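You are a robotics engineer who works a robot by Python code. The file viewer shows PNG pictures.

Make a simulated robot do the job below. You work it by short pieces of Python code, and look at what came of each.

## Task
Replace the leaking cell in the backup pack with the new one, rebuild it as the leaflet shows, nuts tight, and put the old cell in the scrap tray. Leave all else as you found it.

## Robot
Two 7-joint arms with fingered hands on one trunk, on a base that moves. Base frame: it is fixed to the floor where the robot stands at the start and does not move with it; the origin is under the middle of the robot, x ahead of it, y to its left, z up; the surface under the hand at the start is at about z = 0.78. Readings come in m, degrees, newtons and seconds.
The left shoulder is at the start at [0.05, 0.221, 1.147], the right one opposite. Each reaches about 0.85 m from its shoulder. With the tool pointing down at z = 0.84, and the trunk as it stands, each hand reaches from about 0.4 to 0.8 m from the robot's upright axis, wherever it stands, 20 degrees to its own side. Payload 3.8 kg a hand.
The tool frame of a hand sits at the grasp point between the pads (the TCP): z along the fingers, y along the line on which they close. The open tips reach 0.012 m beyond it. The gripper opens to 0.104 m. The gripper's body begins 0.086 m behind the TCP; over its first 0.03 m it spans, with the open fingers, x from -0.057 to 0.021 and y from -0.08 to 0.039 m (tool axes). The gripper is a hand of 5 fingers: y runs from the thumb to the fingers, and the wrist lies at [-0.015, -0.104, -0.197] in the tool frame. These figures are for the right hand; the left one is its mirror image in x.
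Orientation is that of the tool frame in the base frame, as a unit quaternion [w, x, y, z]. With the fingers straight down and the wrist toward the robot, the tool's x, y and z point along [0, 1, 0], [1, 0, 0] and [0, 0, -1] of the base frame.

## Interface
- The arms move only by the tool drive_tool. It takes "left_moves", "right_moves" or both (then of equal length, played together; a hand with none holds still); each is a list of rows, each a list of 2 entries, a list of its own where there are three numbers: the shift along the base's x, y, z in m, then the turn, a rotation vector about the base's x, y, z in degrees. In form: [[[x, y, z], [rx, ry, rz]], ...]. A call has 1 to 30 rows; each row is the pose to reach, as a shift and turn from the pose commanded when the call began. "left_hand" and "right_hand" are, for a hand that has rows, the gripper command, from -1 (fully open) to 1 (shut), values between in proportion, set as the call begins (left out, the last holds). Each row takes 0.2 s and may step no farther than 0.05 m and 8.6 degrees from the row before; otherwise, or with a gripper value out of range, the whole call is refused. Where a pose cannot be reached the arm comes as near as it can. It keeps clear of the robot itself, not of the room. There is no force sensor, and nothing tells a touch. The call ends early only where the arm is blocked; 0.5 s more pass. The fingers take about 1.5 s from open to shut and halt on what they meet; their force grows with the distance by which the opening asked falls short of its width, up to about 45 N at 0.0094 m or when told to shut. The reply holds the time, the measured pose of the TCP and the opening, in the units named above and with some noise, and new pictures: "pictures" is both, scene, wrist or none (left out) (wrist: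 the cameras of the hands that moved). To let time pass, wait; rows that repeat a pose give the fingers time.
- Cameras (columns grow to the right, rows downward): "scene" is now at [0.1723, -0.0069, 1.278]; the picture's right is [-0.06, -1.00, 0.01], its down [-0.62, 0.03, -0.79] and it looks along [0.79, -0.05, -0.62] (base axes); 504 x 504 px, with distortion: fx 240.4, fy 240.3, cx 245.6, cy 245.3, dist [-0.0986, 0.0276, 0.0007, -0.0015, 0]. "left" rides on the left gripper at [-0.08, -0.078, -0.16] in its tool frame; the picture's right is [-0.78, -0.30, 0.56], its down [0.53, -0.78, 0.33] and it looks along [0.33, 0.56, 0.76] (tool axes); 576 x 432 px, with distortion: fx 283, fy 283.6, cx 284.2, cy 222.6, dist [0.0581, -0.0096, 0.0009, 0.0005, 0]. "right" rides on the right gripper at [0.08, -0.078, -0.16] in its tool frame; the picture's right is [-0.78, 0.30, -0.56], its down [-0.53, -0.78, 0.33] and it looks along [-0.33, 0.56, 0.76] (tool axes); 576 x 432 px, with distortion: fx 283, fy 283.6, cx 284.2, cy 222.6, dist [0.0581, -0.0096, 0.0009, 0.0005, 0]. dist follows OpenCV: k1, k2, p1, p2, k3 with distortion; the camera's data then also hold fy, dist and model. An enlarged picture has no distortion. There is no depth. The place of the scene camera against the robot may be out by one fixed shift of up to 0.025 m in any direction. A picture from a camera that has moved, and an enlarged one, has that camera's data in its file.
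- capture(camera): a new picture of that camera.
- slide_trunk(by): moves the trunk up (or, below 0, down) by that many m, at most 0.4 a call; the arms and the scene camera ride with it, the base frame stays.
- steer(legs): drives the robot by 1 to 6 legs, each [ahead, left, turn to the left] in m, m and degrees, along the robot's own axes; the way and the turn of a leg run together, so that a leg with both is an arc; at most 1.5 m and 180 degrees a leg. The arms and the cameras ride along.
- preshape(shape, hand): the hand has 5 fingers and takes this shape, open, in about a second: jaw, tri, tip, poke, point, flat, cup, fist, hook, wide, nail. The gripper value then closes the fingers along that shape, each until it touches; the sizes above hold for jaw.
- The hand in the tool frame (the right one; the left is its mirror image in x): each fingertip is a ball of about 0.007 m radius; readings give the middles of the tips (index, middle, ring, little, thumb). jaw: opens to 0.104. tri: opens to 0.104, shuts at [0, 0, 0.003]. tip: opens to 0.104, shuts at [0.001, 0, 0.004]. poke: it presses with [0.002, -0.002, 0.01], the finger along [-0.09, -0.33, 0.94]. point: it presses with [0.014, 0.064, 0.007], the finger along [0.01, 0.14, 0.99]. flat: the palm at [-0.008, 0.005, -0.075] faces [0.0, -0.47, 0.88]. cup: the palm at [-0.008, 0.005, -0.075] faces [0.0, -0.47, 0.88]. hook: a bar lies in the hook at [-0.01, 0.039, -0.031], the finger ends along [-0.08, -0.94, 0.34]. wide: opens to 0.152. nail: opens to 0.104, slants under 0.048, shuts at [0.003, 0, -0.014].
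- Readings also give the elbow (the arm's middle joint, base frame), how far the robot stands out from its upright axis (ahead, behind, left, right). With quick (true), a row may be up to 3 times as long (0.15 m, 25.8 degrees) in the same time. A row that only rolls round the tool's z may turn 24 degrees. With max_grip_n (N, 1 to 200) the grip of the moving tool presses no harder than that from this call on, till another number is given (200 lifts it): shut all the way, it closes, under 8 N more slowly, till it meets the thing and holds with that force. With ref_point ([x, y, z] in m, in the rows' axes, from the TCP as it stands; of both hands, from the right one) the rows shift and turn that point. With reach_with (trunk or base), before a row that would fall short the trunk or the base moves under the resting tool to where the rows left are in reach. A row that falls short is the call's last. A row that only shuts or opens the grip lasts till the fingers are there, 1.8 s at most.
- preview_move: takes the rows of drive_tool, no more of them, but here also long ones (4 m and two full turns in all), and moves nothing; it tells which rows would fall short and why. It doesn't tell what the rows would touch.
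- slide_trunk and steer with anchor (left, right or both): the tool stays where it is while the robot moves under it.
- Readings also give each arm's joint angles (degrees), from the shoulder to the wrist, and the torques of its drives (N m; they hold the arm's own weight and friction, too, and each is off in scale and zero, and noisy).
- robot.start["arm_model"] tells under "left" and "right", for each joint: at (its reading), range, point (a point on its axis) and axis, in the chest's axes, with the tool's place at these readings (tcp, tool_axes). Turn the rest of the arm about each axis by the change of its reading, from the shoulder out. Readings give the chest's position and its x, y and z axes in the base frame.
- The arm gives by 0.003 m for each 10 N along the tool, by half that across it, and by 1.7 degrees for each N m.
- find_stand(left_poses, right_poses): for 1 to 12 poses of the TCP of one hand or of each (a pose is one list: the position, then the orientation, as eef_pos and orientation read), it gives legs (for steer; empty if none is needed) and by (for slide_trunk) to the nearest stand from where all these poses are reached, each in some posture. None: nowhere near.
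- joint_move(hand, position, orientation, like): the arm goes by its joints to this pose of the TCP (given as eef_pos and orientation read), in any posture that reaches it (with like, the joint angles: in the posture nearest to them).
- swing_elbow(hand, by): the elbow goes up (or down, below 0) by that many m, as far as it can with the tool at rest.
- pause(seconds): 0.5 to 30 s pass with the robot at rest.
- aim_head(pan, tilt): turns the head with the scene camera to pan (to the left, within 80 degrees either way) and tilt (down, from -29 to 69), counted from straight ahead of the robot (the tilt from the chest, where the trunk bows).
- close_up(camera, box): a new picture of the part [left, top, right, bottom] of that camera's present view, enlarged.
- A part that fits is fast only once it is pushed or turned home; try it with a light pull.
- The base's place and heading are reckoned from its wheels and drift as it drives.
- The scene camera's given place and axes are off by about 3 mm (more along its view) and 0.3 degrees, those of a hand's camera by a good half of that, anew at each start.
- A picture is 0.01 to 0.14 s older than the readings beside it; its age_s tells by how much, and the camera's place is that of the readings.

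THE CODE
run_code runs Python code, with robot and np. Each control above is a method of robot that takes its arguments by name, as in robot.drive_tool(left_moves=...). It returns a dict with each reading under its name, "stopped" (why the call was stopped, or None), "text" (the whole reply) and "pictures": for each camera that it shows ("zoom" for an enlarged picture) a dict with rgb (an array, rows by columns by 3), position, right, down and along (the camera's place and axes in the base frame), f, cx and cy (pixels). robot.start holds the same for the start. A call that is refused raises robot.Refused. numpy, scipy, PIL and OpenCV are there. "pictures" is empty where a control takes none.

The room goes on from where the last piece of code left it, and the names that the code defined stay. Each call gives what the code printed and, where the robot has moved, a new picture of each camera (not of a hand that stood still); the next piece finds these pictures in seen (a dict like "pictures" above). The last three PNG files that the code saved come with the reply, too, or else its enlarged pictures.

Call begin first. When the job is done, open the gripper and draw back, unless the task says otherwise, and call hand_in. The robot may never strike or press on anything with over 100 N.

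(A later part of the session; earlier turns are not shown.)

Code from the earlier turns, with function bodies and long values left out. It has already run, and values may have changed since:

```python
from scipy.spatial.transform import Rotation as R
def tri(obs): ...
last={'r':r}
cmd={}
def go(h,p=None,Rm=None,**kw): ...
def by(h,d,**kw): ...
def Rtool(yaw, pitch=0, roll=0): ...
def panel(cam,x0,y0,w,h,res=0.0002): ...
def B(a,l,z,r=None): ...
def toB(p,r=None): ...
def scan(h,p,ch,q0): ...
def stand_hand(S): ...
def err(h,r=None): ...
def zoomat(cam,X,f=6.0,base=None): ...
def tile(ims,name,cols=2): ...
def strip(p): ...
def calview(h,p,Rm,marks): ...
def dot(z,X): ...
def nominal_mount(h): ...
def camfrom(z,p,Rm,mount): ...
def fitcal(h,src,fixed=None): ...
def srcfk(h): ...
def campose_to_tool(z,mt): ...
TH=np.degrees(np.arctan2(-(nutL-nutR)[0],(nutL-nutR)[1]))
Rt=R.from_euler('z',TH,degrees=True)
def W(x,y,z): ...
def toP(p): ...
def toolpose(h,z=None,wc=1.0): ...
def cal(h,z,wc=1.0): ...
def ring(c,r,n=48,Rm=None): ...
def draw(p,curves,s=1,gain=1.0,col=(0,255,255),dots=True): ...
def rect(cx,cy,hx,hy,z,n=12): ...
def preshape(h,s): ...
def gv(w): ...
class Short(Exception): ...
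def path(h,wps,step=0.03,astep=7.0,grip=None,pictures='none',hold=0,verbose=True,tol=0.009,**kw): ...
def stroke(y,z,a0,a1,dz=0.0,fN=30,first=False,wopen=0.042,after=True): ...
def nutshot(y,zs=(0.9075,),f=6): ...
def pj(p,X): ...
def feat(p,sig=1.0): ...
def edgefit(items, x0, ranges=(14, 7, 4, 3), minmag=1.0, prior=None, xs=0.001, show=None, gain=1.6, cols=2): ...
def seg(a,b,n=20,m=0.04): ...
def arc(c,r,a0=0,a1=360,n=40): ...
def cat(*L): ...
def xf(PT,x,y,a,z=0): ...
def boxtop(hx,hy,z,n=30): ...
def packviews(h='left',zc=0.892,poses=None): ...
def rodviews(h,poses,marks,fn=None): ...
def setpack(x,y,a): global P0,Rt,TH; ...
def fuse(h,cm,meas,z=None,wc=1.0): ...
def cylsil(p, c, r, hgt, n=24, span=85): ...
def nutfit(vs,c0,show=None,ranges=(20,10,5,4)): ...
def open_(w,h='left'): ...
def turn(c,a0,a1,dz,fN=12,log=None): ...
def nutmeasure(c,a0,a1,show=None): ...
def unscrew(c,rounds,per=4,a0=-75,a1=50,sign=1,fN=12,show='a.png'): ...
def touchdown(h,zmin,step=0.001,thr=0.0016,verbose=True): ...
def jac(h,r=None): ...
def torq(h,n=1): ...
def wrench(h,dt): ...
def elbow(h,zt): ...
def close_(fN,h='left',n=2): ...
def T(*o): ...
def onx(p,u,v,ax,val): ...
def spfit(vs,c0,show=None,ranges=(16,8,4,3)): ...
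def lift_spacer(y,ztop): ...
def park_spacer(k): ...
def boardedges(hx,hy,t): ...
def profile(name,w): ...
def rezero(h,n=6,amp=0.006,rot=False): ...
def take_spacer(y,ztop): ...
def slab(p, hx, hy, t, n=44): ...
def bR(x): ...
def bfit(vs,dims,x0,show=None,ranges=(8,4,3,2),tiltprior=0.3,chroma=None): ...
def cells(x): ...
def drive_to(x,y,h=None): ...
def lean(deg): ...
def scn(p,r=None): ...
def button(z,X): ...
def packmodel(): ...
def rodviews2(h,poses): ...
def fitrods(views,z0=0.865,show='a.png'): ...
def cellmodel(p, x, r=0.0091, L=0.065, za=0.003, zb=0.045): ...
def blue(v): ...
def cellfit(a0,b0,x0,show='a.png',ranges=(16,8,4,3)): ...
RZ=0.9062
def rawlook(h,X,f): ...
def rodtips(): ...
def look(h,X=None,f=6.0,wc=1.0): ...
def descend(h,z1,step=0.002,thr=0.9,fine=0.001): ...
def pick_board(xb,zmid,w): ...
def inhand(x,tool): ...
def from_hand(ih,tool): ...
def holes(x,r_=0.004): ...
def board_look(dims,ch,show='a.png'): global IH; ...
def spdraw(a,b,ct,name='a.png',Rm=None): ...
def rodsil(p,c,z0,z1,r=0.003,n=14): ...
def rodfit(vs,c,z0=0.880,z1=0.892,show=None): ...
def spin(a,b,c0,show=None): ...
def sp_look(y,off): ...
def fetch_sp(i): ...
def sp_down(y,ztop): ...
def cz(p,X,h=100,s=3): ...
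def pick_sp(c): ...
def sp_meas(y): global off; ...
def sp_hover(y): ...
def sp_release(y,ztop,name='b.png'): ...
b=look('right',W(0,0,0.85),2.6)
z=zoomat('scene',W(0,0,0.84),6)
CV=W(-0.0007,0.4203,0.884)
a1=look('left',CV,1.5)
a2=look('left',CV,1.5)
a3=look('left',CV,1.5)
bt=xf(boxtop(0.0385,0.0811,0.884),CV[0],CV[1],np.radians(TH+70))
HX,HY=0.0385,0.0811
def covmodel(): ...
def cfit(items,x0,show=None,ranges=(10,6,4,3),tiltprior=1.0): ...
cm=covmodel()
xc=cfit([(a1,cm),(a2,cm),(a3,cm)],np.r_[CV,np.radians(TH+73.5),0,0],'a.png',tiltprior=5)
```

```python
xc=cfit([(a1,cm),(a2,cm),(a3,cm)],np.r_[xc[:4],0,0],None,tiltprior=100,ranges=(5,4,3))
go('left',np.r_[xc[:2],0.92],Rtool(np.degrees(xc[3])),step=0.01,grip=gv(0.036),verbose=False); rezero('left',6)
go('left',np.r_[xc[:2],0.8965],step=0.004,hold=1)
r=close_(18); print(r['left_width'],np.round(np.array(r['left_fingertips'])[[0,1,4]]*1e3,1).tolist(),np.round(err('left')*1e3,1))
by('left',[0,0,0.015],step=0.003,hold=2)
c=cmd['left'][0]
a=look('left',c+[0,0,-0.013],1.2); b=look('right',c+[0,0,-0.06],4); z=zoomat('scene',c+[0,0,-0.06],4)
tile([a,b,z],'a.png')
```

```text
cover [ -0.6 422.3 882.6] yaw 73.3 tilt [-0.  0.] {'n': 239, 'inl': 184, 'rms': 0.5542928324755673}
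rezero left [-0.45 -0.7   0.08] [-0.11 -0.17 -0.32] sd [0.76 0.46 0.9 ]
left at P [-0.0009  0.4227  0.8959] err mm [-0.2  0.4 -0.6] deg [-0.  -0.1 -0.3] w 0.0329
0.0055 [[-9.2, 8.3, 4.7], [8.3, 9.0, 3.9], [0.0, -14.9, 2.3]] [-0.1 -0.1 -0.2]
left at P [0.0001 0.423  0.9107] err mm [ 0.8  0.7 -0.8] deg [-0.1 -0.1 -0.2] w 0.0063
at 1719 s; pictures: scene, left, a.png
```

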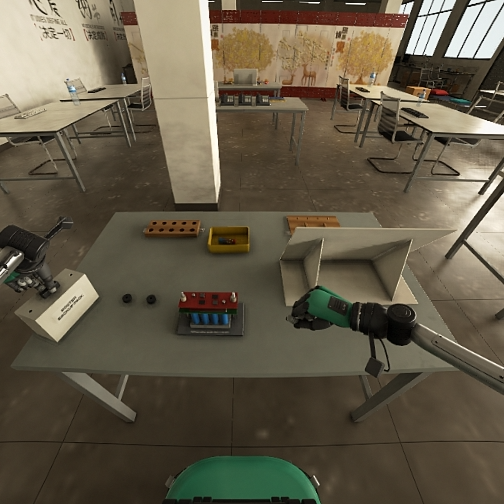

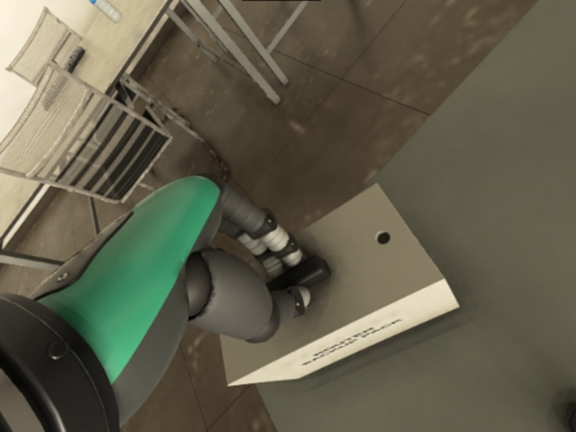

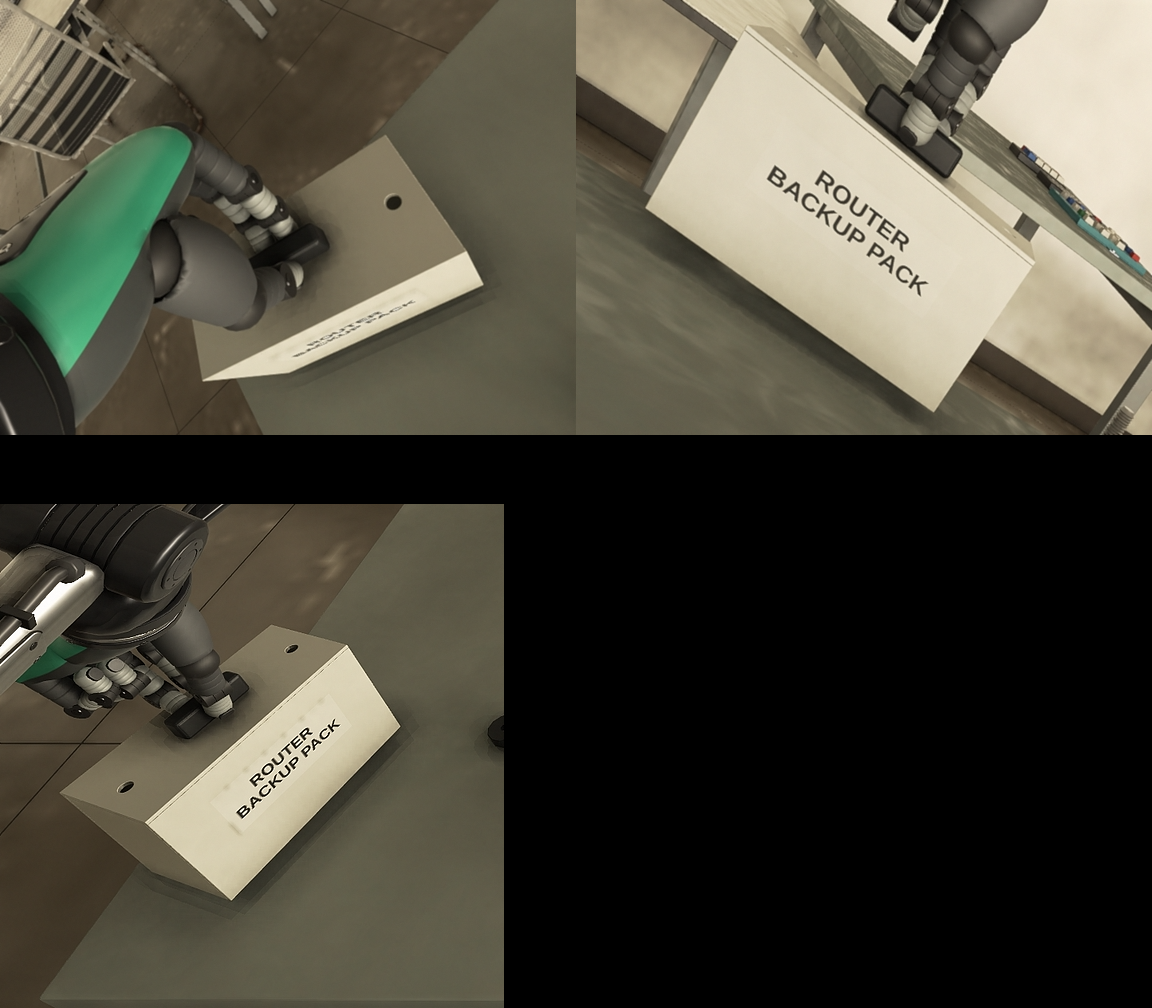

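```python
go('left',np.r_[cmd['left'][0][:2],1.05],step=0.015,verbose=False)
go('left',W(0,0.2,1.05),Rtool(TH),step=0.015,astep=4,verbose=False)
go('left',W(0.001,0,1.05),Rtool(TH),step=0.015,verbose=False)
rezero('left',6)
go('left',W(0.001,0,1.035),step=0.005,hold=2)
CH=0.104
def covsil(p,x,n=26):
    # visible silhouette and strong edges of the cover box, own frame
    M=bR(x).as_matrix(); cl=M.T@(p['position']-x[:3]); L=[]
    V=lambda sx,sy,z:[sx*HX,sy*HY,z]
    vis={'x-':cl[0]<-HX,'x+':cl[0]>HX,'y-':cl[1]<-HY,'y+':cl[1]>HY}; top=cl[2]>0
    for k,(a_,b_) in {'x-':((-1,-1),(-1,1)),'x+':((1,-1),(1,1)),'y-':((-1,-1),(1,-1)),'y+':((-1,1),(1,1))}.items():
        m=n if k[0]=='x' else n//2
        if top or vis[k]: L.append(seg(V(*a_,0),V(*b_,0),m))
        if vis[k]: L.append(seg(V(*a_,-CH),V(*b_,-CH),m))
    for sx,sy in ((-1,-1),(-1,1),(1,-1),(1,1)):
        if vis['x-' if sx<0 else 'x+'] or vis['y-' if sy<0 else 'y+']: L.append(seg(V(sx,sy,0),V(sx,sy,-CH),n*2//3))
    if top and cl[2]>0.08: L+= [arc([0,0.065,0],0.004,0,360,12),arc([0,-0.065,0],0.004,0,360,12)]
    return cat(*L)
c=cmd['left'][0]
a=look('left',c+[0,0,-0.02],1.25); b=look('right',c+[0,0,-0.07],1.9)
x0=np.r_[c+Rt.apply([-0.001,0,-0.013]),np.radians(TH),0,0]
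x=cfit([(v,covsil(v,x0)) for v in (a,b)],x0,'a.png',tiltprior=0.1)
```

```text
rezero left [ 0.12  0.13 -0.07] [-0.08 -0.08 -0.17] sd [0.62 0.39 0.65]
left at P [0.0011 0.001  1.0351] err mm [0.2 1.  0.1] deg [-0.1 -0.1 -0.2] w 0.0061
cover [  -1.2   -0.7 1020.4] yaw -1.51 tilt [1.01 3.  ] {'n': 183, 'inl': 153, 'rms': 0.5262421505608891}
at 1734 s; pictures: scene, left, a.png
```

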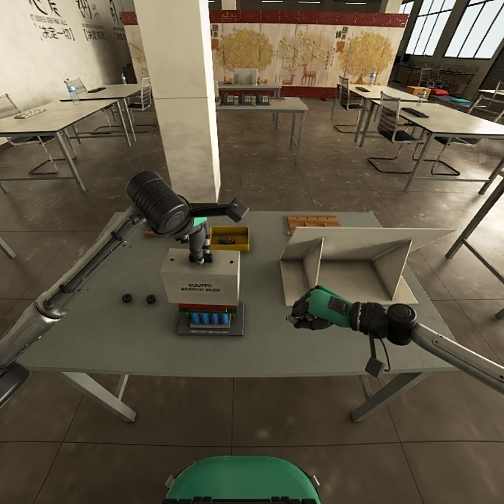

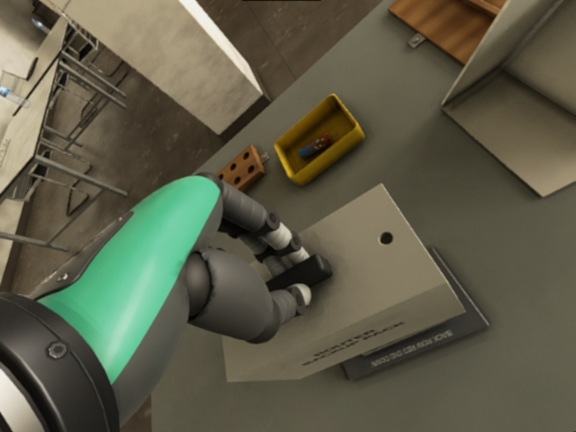

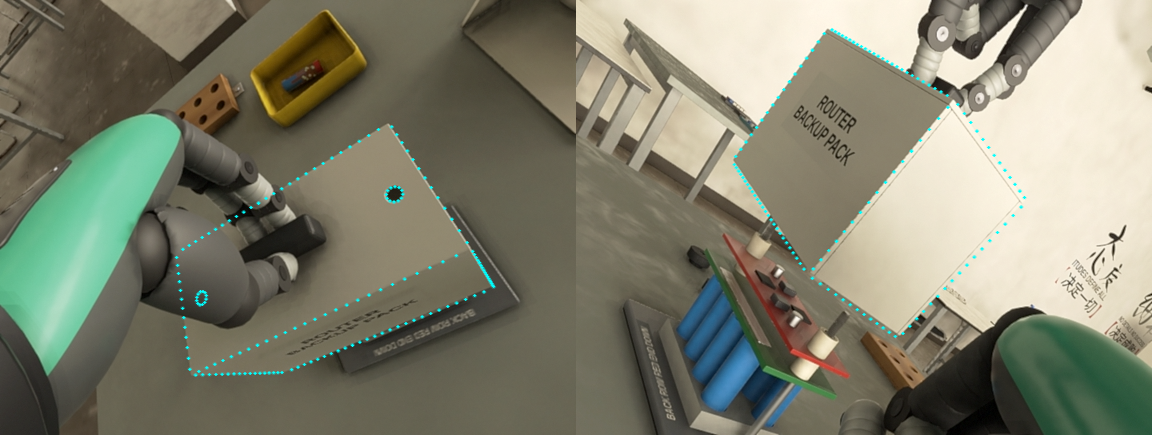

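```python
def cover_look(x0,name='a.png',ranges=(12,8,5,3,3)):
    c=cmd['left'][0]
    a=look('left',c+[0,0,-0.03]+Rt.apply([-0.01,-0.005,0]),1.35); b=look('right',c+[0,0,-0.065]+Rt.apply([0,-0.02,0]),2.1)
    x=cfit([(v,covsil(v,x0,36)) for v in (a,b)],x0,None,ranges=ranges,tiltprior=0.05)
    M=bR(x).as_matrix()
    tile([draw(v,[covsil(v,x,16)[0]@M.T+x[:3]],s=1.6,gain=1.0,col=(255,0,0)) for v in (a,b)],name)
    print('bottom centre',np.round(toP(x[:3]+M@[0,0,-CH])*1e3,1),'holes',[np.round((toP(x[:3]+M@[0,y,0])-[0,y,RZ])*1e3,1) for y in (0.065,-0.065)])
    return x,a,b
x,a,b=cover_look(x)
```

```text
cover [  -1.2   -0.6 1020.1] yaw -1.5 tilt [0.97 2.99] {'n': 258, 'inl': 230, 'rms': 0.45643265422559054}
bottom centre [ -6.6   1.3 916.3] holes [array([  0.5,  -0.7, 115. ]), array([ -2.9,  -0.6, 112.9])]
at 1734 s; pictures: a.png
```

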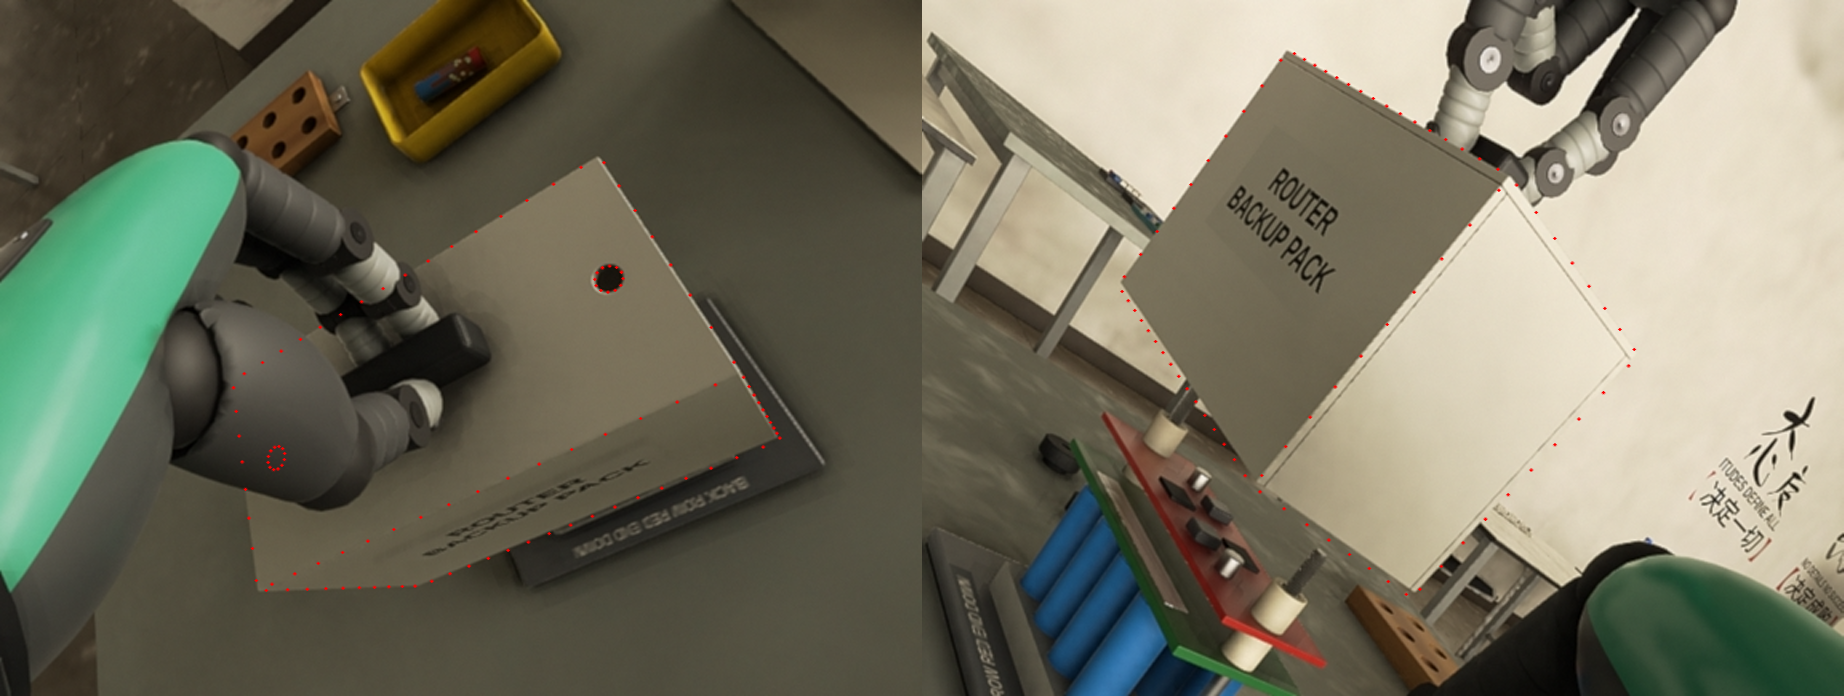

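```python
def cfit2(groups,dims0,ranges=(10,7,5,3,3),show=None):
    # groups: list of (views,x0,flat)
    its=[]
    for k,(vs,x0,flat) in enumerate(groups):
        for v in vs:
            base=covsil(v,x0,36); P_=base[0]
            onx=np.isclose(np.abs(P_[:,0]),HX); ony=np.isclose(np.abs(P_[:,1]),HY); ish=(np.hypot(P_[:,0],np.abs(P_[:,1])-0.065)<0.0045)&(P_[:,2]==0)
            def fn(x,base=base,k=k,ish=ish):
                p_=x[3+6*k:9+6*k]; M=bR(p_).as_matrix(); Q=base[0]*(x[:3]/[HX,HY,CH]); Q[ish]=base[0][ish]
                return Q@M.T+p_[:3],base[1]@M.T
            its.append((v,fn,0))
    x0=np.r_[dims0,np.concatenate([g[1] for g in groups])]
    def prior(x): return np.concatenate([np.degrees(x[7+6*k:9+6*k])*(50 if g[2] else 0.05) for k,g in enumerate(groups)])
    x,info=edgefit(its,x0,xs=[1e-3]*3+([1e-3]*3+[1e-2]*3)*len(groups),ranges=ranges,show=show,minmag=1.5,gain=1.0,prior=prior,cols=3)
    print('dims',np.round(x[:3]*1e3,1),info)
    for k in range(len(groups)):
        p_=x[3+6*k:9+6*k]; print(np.round(toP(p_[:3])*1e3,1),np.round(np.degrees(p_[3])-TH,2),np.round(np.degrees(p_[4:]),2))
    return x
xx=cfit2([([a1,a2,a3],xc,True),([a,b],np.r_[x[:4],0.01,0.03],False)],[0.0378,0.0805,0.101],show='a.png')
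```

```text
dims [ 37.9  80.2 101.9] {'n': 771, 'inl': 693, 'rms': 0.4454335215706217}
[  0.  421.4 884.9] 73.65 [-0.    0.14]
[  -2.5   -1.5 1020. ] -1.37 [0.88 2.78]
at 1734 s; pictures: a.png
```

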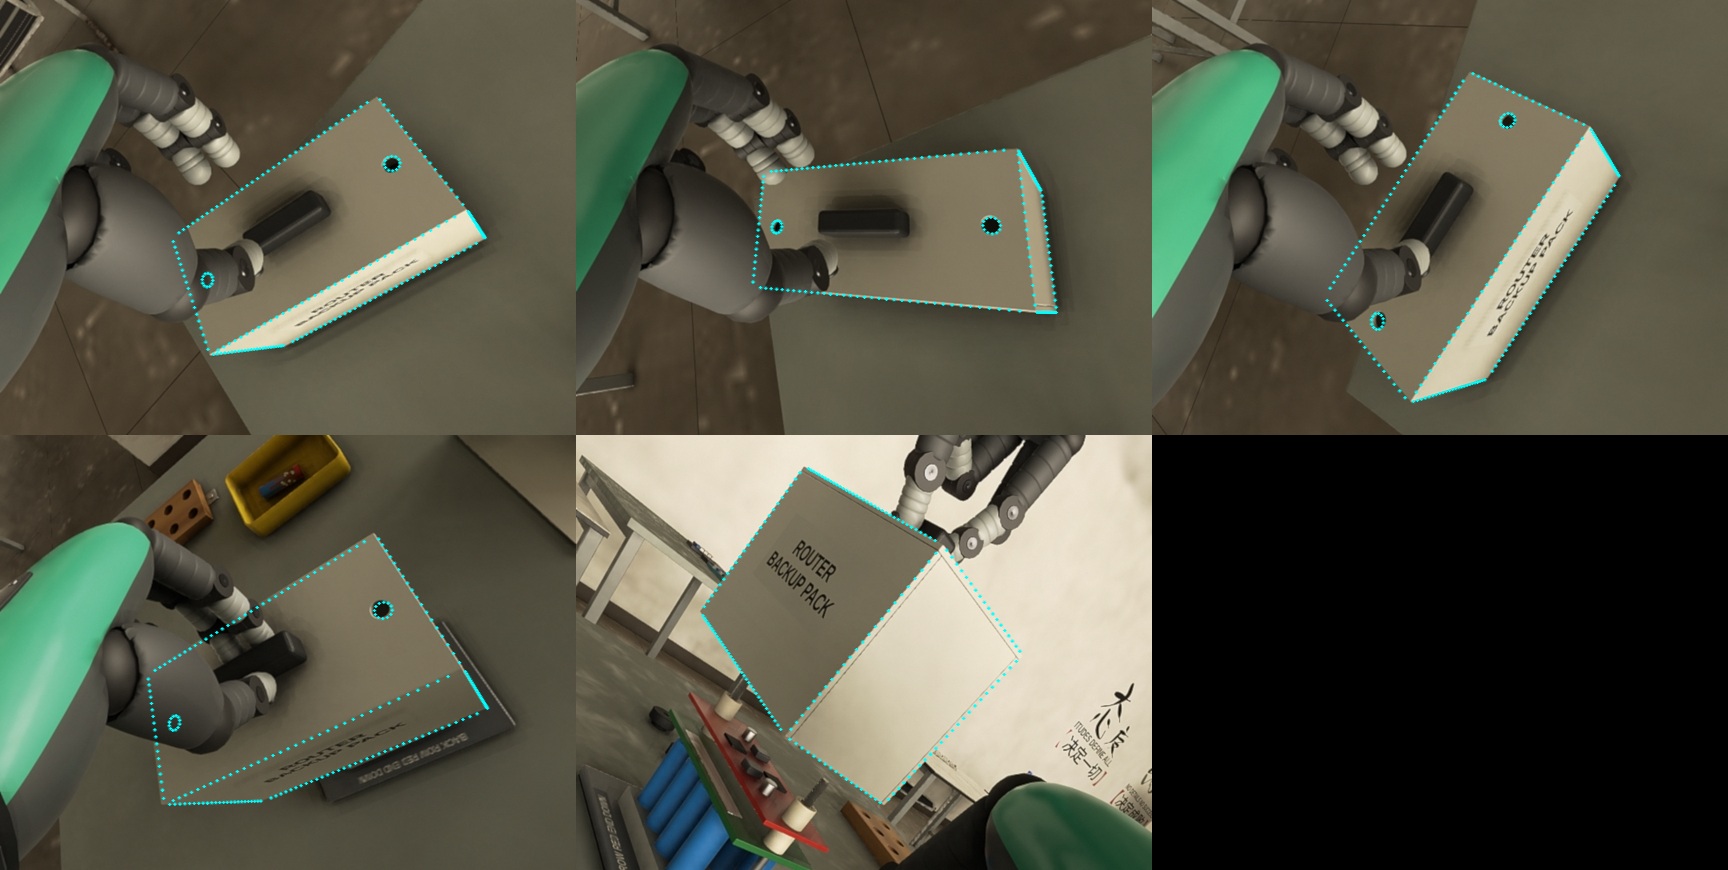

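```python
HX,HY,CH=[float(v) for v in xx[:3]]
x=xx[9:15].copy()
def cover_align(x,ztop,g=1.0):
    Rc=R.from_rotvec(g*(R.from_euler('z',TH,degrees=True)*bR(x).inv()).as_rotvec())
    p,Rm=cmd['left']; tgt=x[:3]+g*(W(0,0,0)-x[:3]); tgt[2]=ztop
    go('left',tgt+Rc.apply(p-x[:3]),Rc*Rm,step=0.004,astep=1.0,hold=2)
    return np.r_[tgt,np.radians(TH),0,0]
x=cover_align(x,1.016)
x,a,b=cover_look(x)
```

```text
left at P [0.0023 0.0014 1.0315] err mm [-0.4 -0.3  0.4] deg [-0.2 -0.3  0. ] w 0.0065
cover [   0.4    0.5 1016.1] yaw 0.47 tilt [-0.21 -0.19] {'n': 256, 'inl': 217, 'rms': 0.5045674913709121}
bottom centre [  0.8   0.1 914.1] holes [array([ -0.1,   0.5, 109.6]), array([  1. ,   0.5, 110.1])]
at 1736 s; pictures: scene, left, a.png
```

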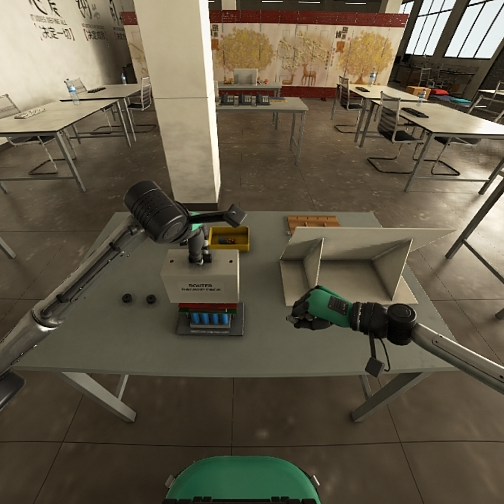

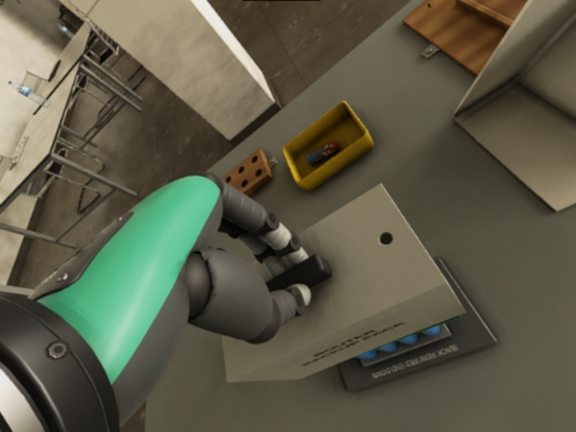

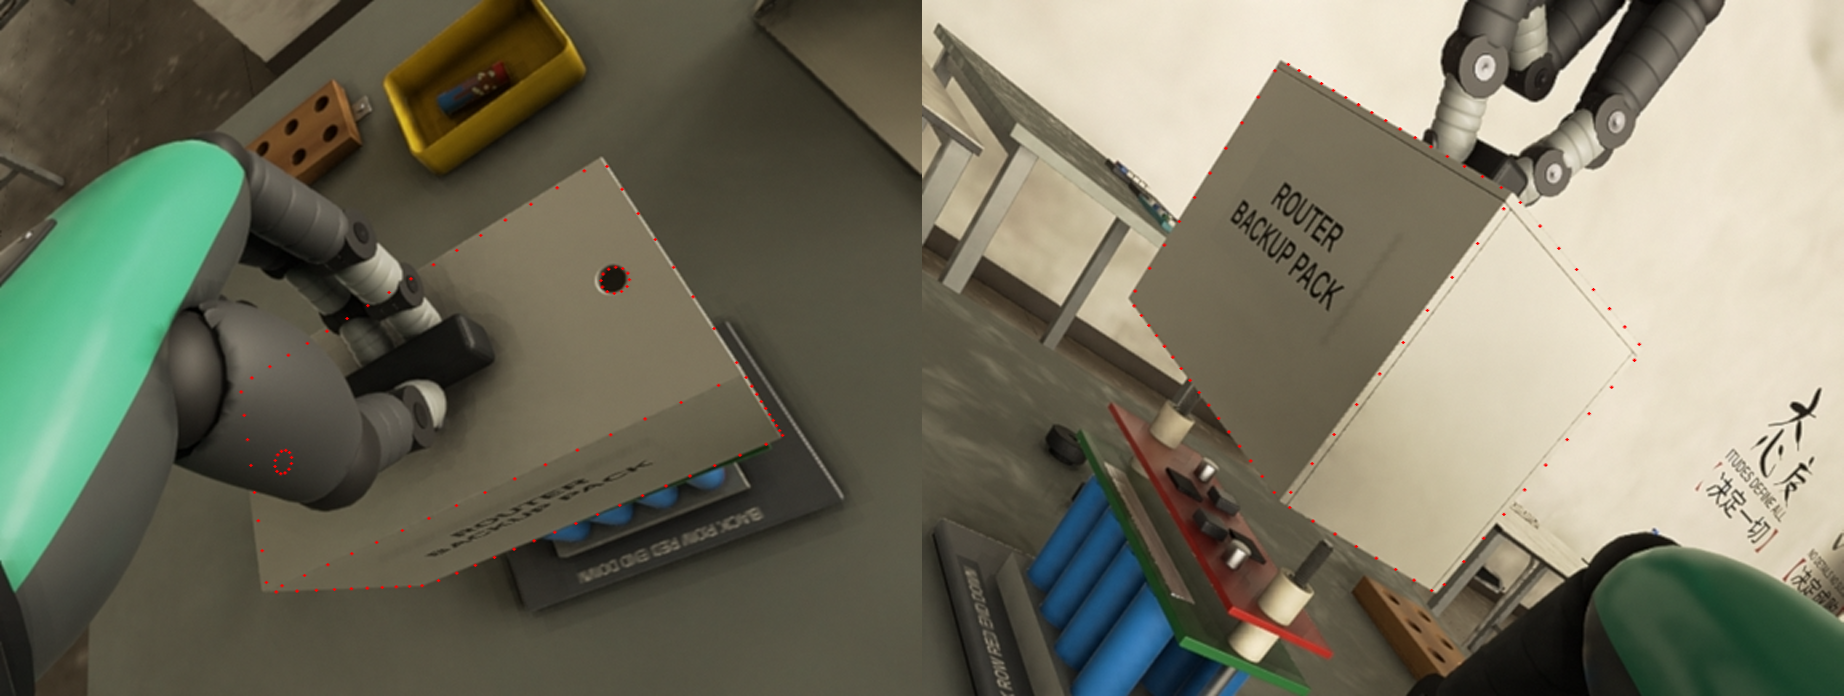

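```python
go('left',cmd['left'][0]+Rt.apply([-0.0004,0,0])+[0,0,-0.034],step=0.004,hold=2)
x[2]-=0.034
x,a,b=cover_look(x,ranges=(7,5,3,3))
z=zoomat('scene',W(-0.02,0,0.88),6); tile([draw(z,[],gain=1.3)],'b.png',1)
```

```text
left at P [0.002  0.0008 0.9957] err mm [-0.4 -1.  -1.4] deg [-0.2 -0.3  0. ] w 0.0061
cover [ -0.1   0.2 981.5] yaw 2.04 tilt [ 0.38 -0.17] {'n': 288, 'inl': 243, 'rms': 0.47347915537898744}
bottom centre [  0.2   0.9 879.6] holes [array([-2.4,  0.1, 75.7]), array([ 2.2,  0.2, 74.8])]
at 1738 s; pictures: scene, left, a.png, b.png
```

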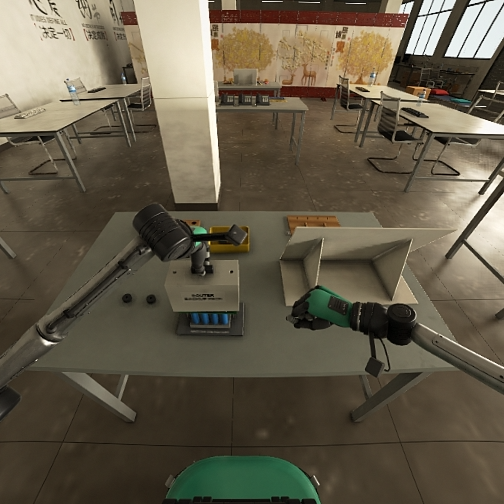

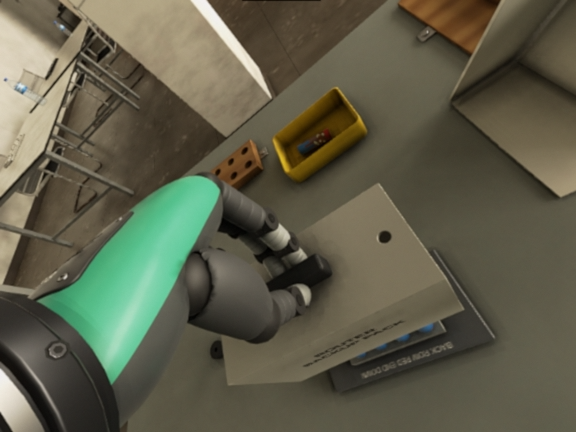

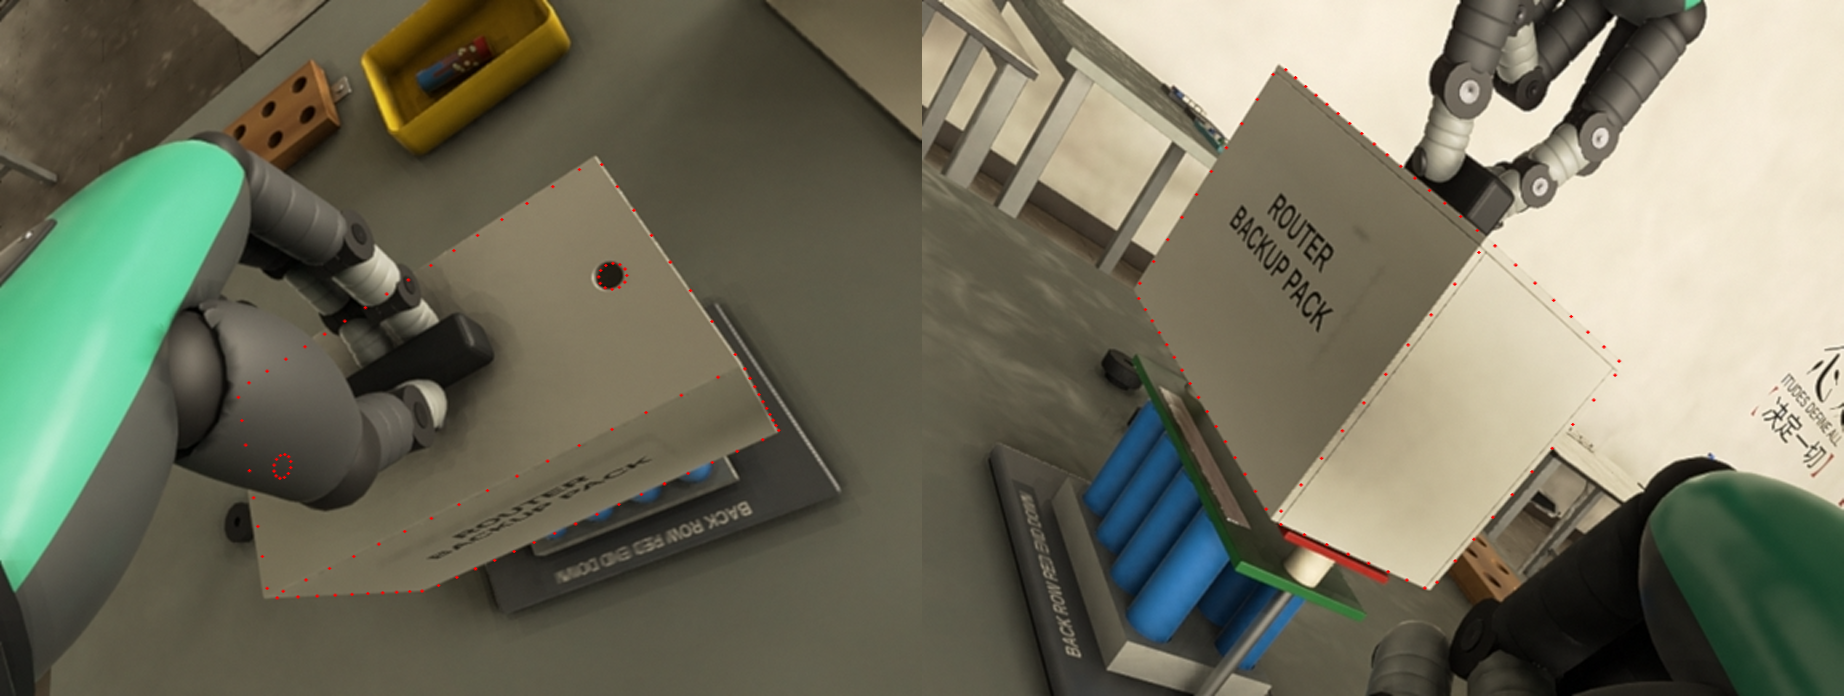

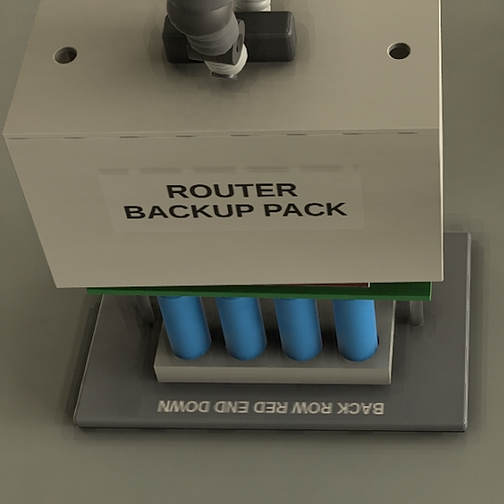

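```python
x=cover_align(x,x[2],0.9)
x,a,b=cover_look(x,'b.png',ranges=(7,5,3,3))
z0=cmd['left'][0][2]
if abs(np.degrees(x[3])-TH)<1.5:
    o=descend('left',z0-0.032,step=0.003,fine=0.0015)
    x[2]-=z0-cmd['left'][0][2]
    x,a,b=cover_look(x,ranges=(7,5,3,3))
```

```text
left at P [0.002  0.0013 0.9988] err mm [-0.6 -0.3  1.7] deg [-0.3 -0.3 -0. ] w 0.0061
cover [ -0.1   0.1 982.3] yaw 0.07 tilt [-0.05 -0.07] {'n': 290, 'inl': 259, 'rms': 0.46963290910759975}
bottom centre [ -0.    0.  880.4] holes [array([-0.2,  0.1, 76. ]), array([-0.1,  0.1, 76.2])]
[(993.6, -0.7, 0.2), (990.6, -0.9, 0.0), (987.6, -0.7, 0.1), (984.6, 0.1, 0.0), (981.6, -0.9, -0.5), (978.6, 0.7, 0.4), (975.6, -0.3, 0.5), (972.6, -0.1, -0.1), (969.6, -0.6, -0.1), (966.6, 0.7, -0.5), (965.1, -1.0, 0.7)]
cover [  0.7   0.3 950. ] yaw -1.88 tilt [-0.27 -0.65] {'n': 316, 'inl': 233, 'rms': 0.3326748994552812}
bottom centre [  1.9  -0.2 848.1] holes [array([ 2.9,  0.3, 43.5]), array([-1.4,  0.4, 44.1])]
at 1747 s; pictures: scene, left, b.png, a.png
```

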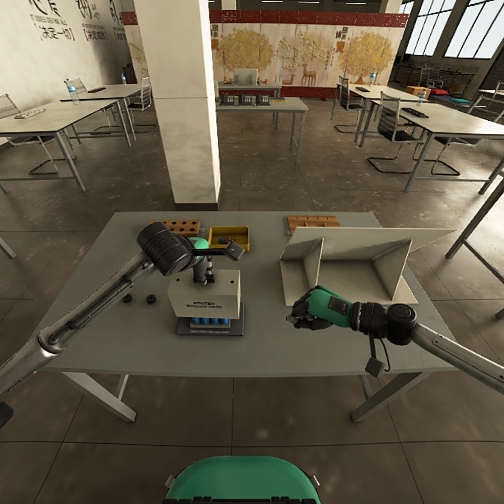

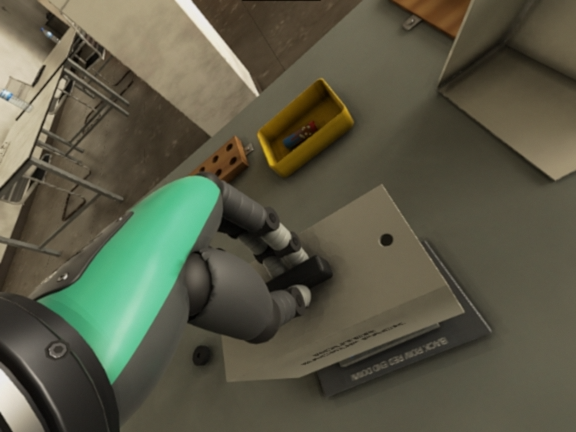

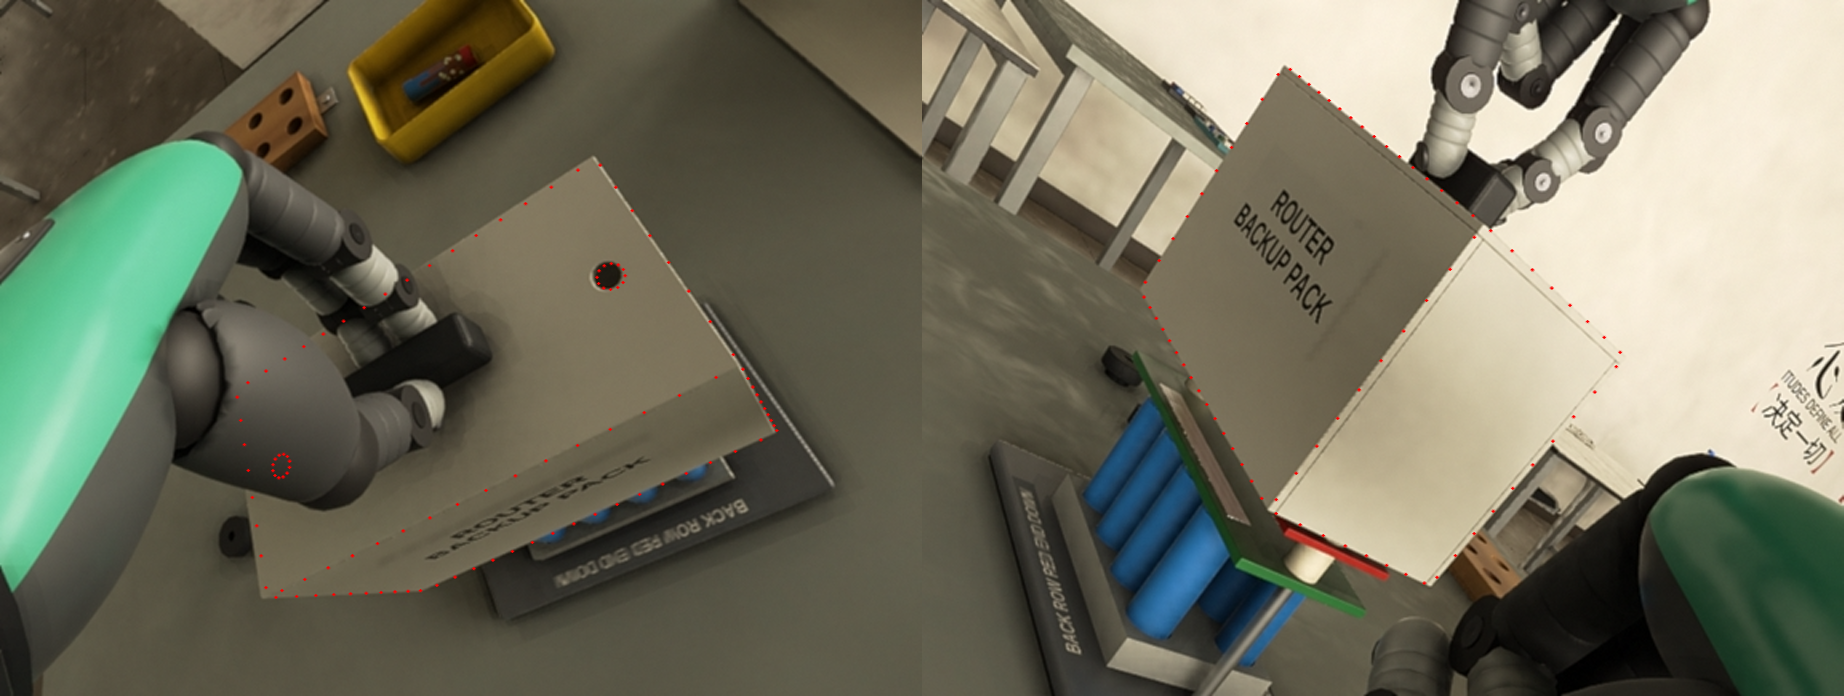

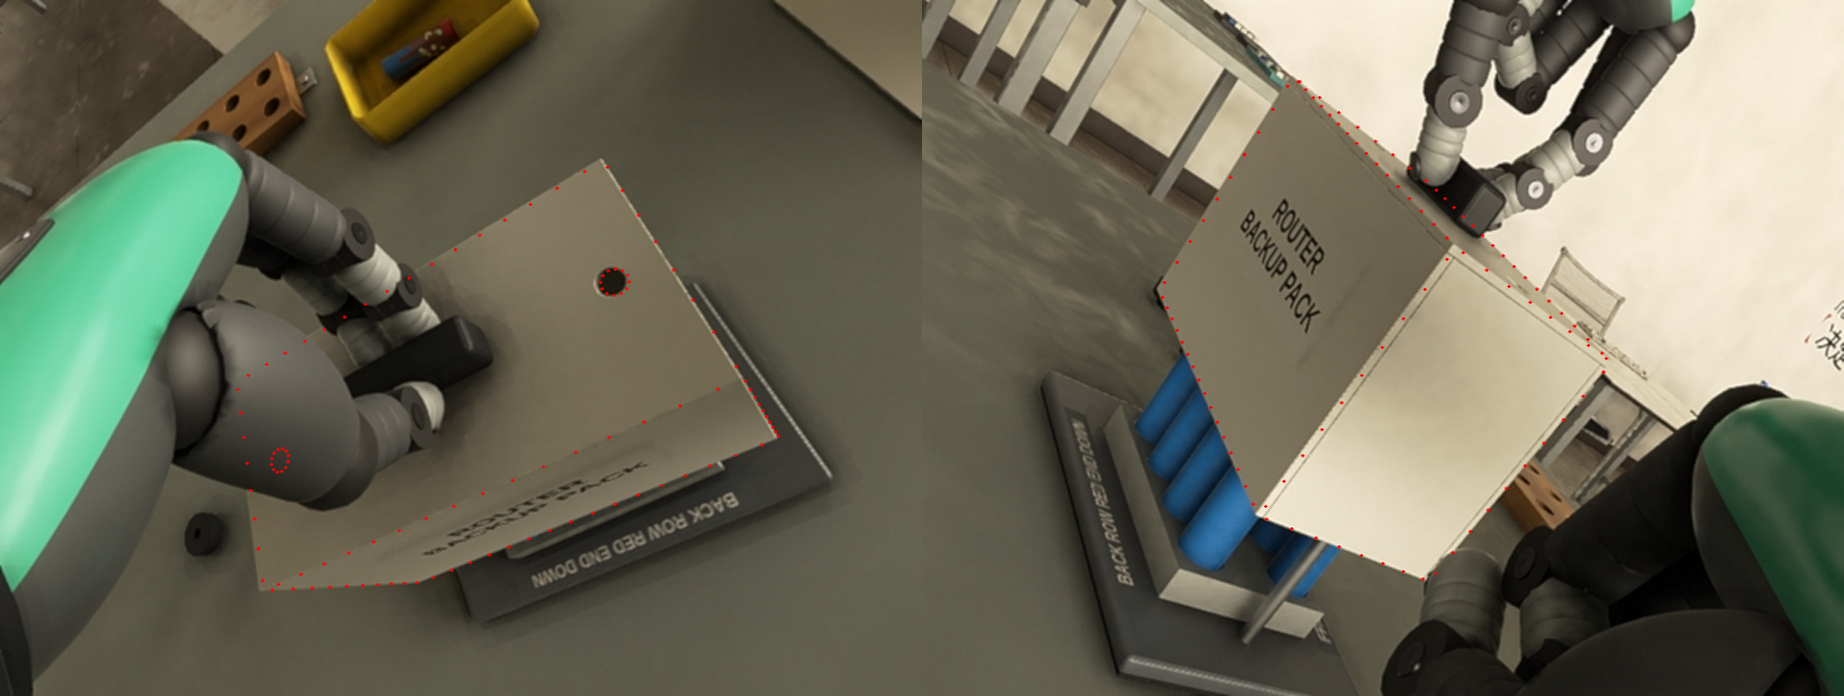

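```python
for i in range(6):
    r=robot.pause(seconds=0.5+0.17*i); last['r']=r
    x,a,b=cover_look(x,ranges=(7,5,3,3)); print(np.round(np.array(r['left_fingertips'])[[0,1,4]]*1e3,1).tolist())
```

```text
cover [  0.8   0.3 950.3] yaw -1.07 tilt [-0.8  -0.93] {'n': 308, 'inl': 239, 'rms': 0.38576006908941596}
bottom centre [  2.4  -1.2 848.4] holes [array([ 2. ,  0.2, 43.2]), array([-0.5,  0.3, 45. ])]
[[-8.8, 7.5, 4.0], [8.8, 9.5, 3.9], [0.6, -15.0, 2.9]]
cover [  0.8   0.2 950.3] yaw -1.03 tilt [-0.82 -0.92] {'n': 315, 'inl': 242, 'rms': 0.38465911380948875}
bottom centre [  2.4  -1.3 848.4] holes [array([ 2. ,  0.2, 43.2]), array([-0.3,  0.2, 45.1])]
[[-8.8, 7.5, 4.0], [8.8, 9.5, 3.9], [0.6, -15.0, 2.9]]
cover [  0.8   0.2 950.3] yaw -1.02 tilt [-0.82 -0.93] {'n': 315, 'inl': 247, 'rms': 0.37585668587300053}
bottom centre [  2.5  -1.3 848.4] holes [array([ 2. ,  0.2, 43.2]), array([-0.3,  0.2, 45. ])]
[[-8.8, 7.5, 4.0], [8.8, 9.5, 3.9], [0.6, -15.0, 2.9]]
cover [  0.9   0.2 950.3] yaw -1.02 tilt [-0.82 -0.91] {'n': 307, 'inl': 239, 'rms': 0.38510242201307765}
bottom centre [  2.4  -1.2 848.4] holes [array([ 2. ,  0.2, 43.2]), array([-0.3,  0.2, 45. ])]
[[-8.8, 7.5, 4.0], [8.8, 9.5, 3.9], [0.6, -15.0, 2.9]]
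cover [  0.8   0.3 950.3] yaw -1.01 tilt [-0.81 -0.93] {'n': 309, 'inl': 243, 'rms': 0.37645606845689866}
bottom centre [  2.5  -1.2 848.4] holes [array([ 2. ,  0.2, 43.2]), array([-0.3,  0.3, 45. ])]
[[-8.8, 7.5, 4.0], [8.8, 9.5, 3.9], [0.6, -15.0, 2.9]]
cover [  0.8   0.2 950.3] yaw -1.02 tilt [-0.81 -0.92] {'n': 311, 'inl': 240, 'rms': 0.36940936886882625}
bottom centre [  2.5  -1.2 848.4] holes [array([ 2. ,  0.2, 43.2]), array([-0.3,  0.2, 45. ])]
[[-8.8, 7.5, 4.0], [8.8, 9.5, 3.9], [0.6, -15.0, 2.9]]
at 1753 s; pictures: scene, a.png
```

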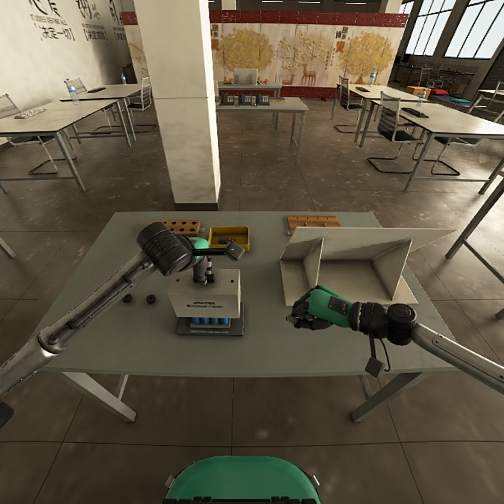

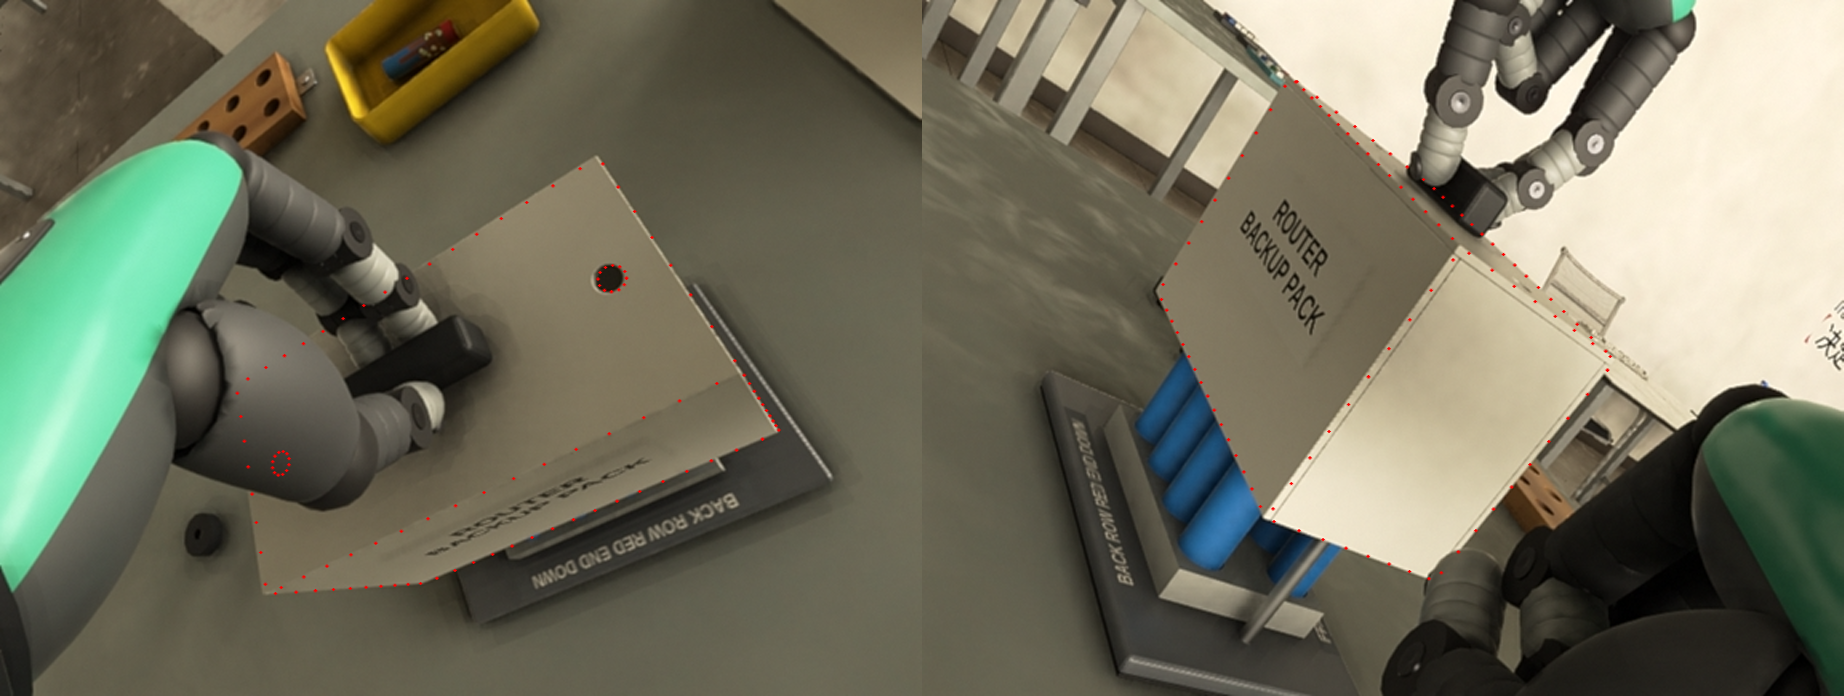

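```python
def rest(t=0.8): last['r']=robot.pause(seconds=t)
x=cover_align(x,x[2]-0.003,0.85); rest()
x,a,b=cover_look(x,'b.png',ranges=(7,5,3,3))
z0=cmd['left'][0][2]
o=descend('left',z0-(x[2]-0.913),step=0.003,fine=0.0015); rest()
x[2]-=z0-cmd['left'][0][2]
x,a,b=cover_look(x,'b.png',ranges=(7,5,3,3))
a3=look('left',W(0,-0.065,0.91),6); z=zoomat('scene',W(0,0,0.90),6)
rt=[ring(t_,0.002,12) for t_ in rodtips()]
tile([draw(a3,holes(x)+rt,gain=1.4),draw(z,[],gain=1.4)],'a.png')
```

```text
left at P [0.0028 0.0021 0.9631] err mm [0.9 0.8 1. ] deg [ 0.1 -0.1  0. ] w 0.0065
cover [ -1.3   0.3 948. ] yaw -0.52 tilt [-0.02  0.01] {'n': 313, 'inl': 269, 'rms': 0.4488093584249135}
bottom centre [ -1.4   0.3 846.1] holes [array([-0.8,  0.3, 41.8]), array([-1.9,  0.3, 41.8])]
[(958.6, 0.4, -0.7), (955.6, -0.6, -0.3), (952.6, -0.3, 0.2), (949.6, -1.1, -0.0), (946.6, 1.0, 0.2), (943.6, -0.8, 0.1), (940.6, 0.1, -0.1), (937.6, -0.7, 0.9), (934.6, -0.5, 0.8), (931.6, 0.1, -0.0), (928.6, 0.5, 0.8), (927.1, 0.9, 0.2)]
cover [ -0.7   0.1 912.5] yaw -0.37 tilt [-0.12  0.18] {'n': 344, 'inl': 285, 'rms': 0.41067274428745587}
bottom centre [ -1.   -0.1 810.6] holes [array([-0.3,  0.1,  6.1]), array([-1.1,  0.1,  6.4])]
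at 1765 s; pictures: scene, left, b.png, a.png
```

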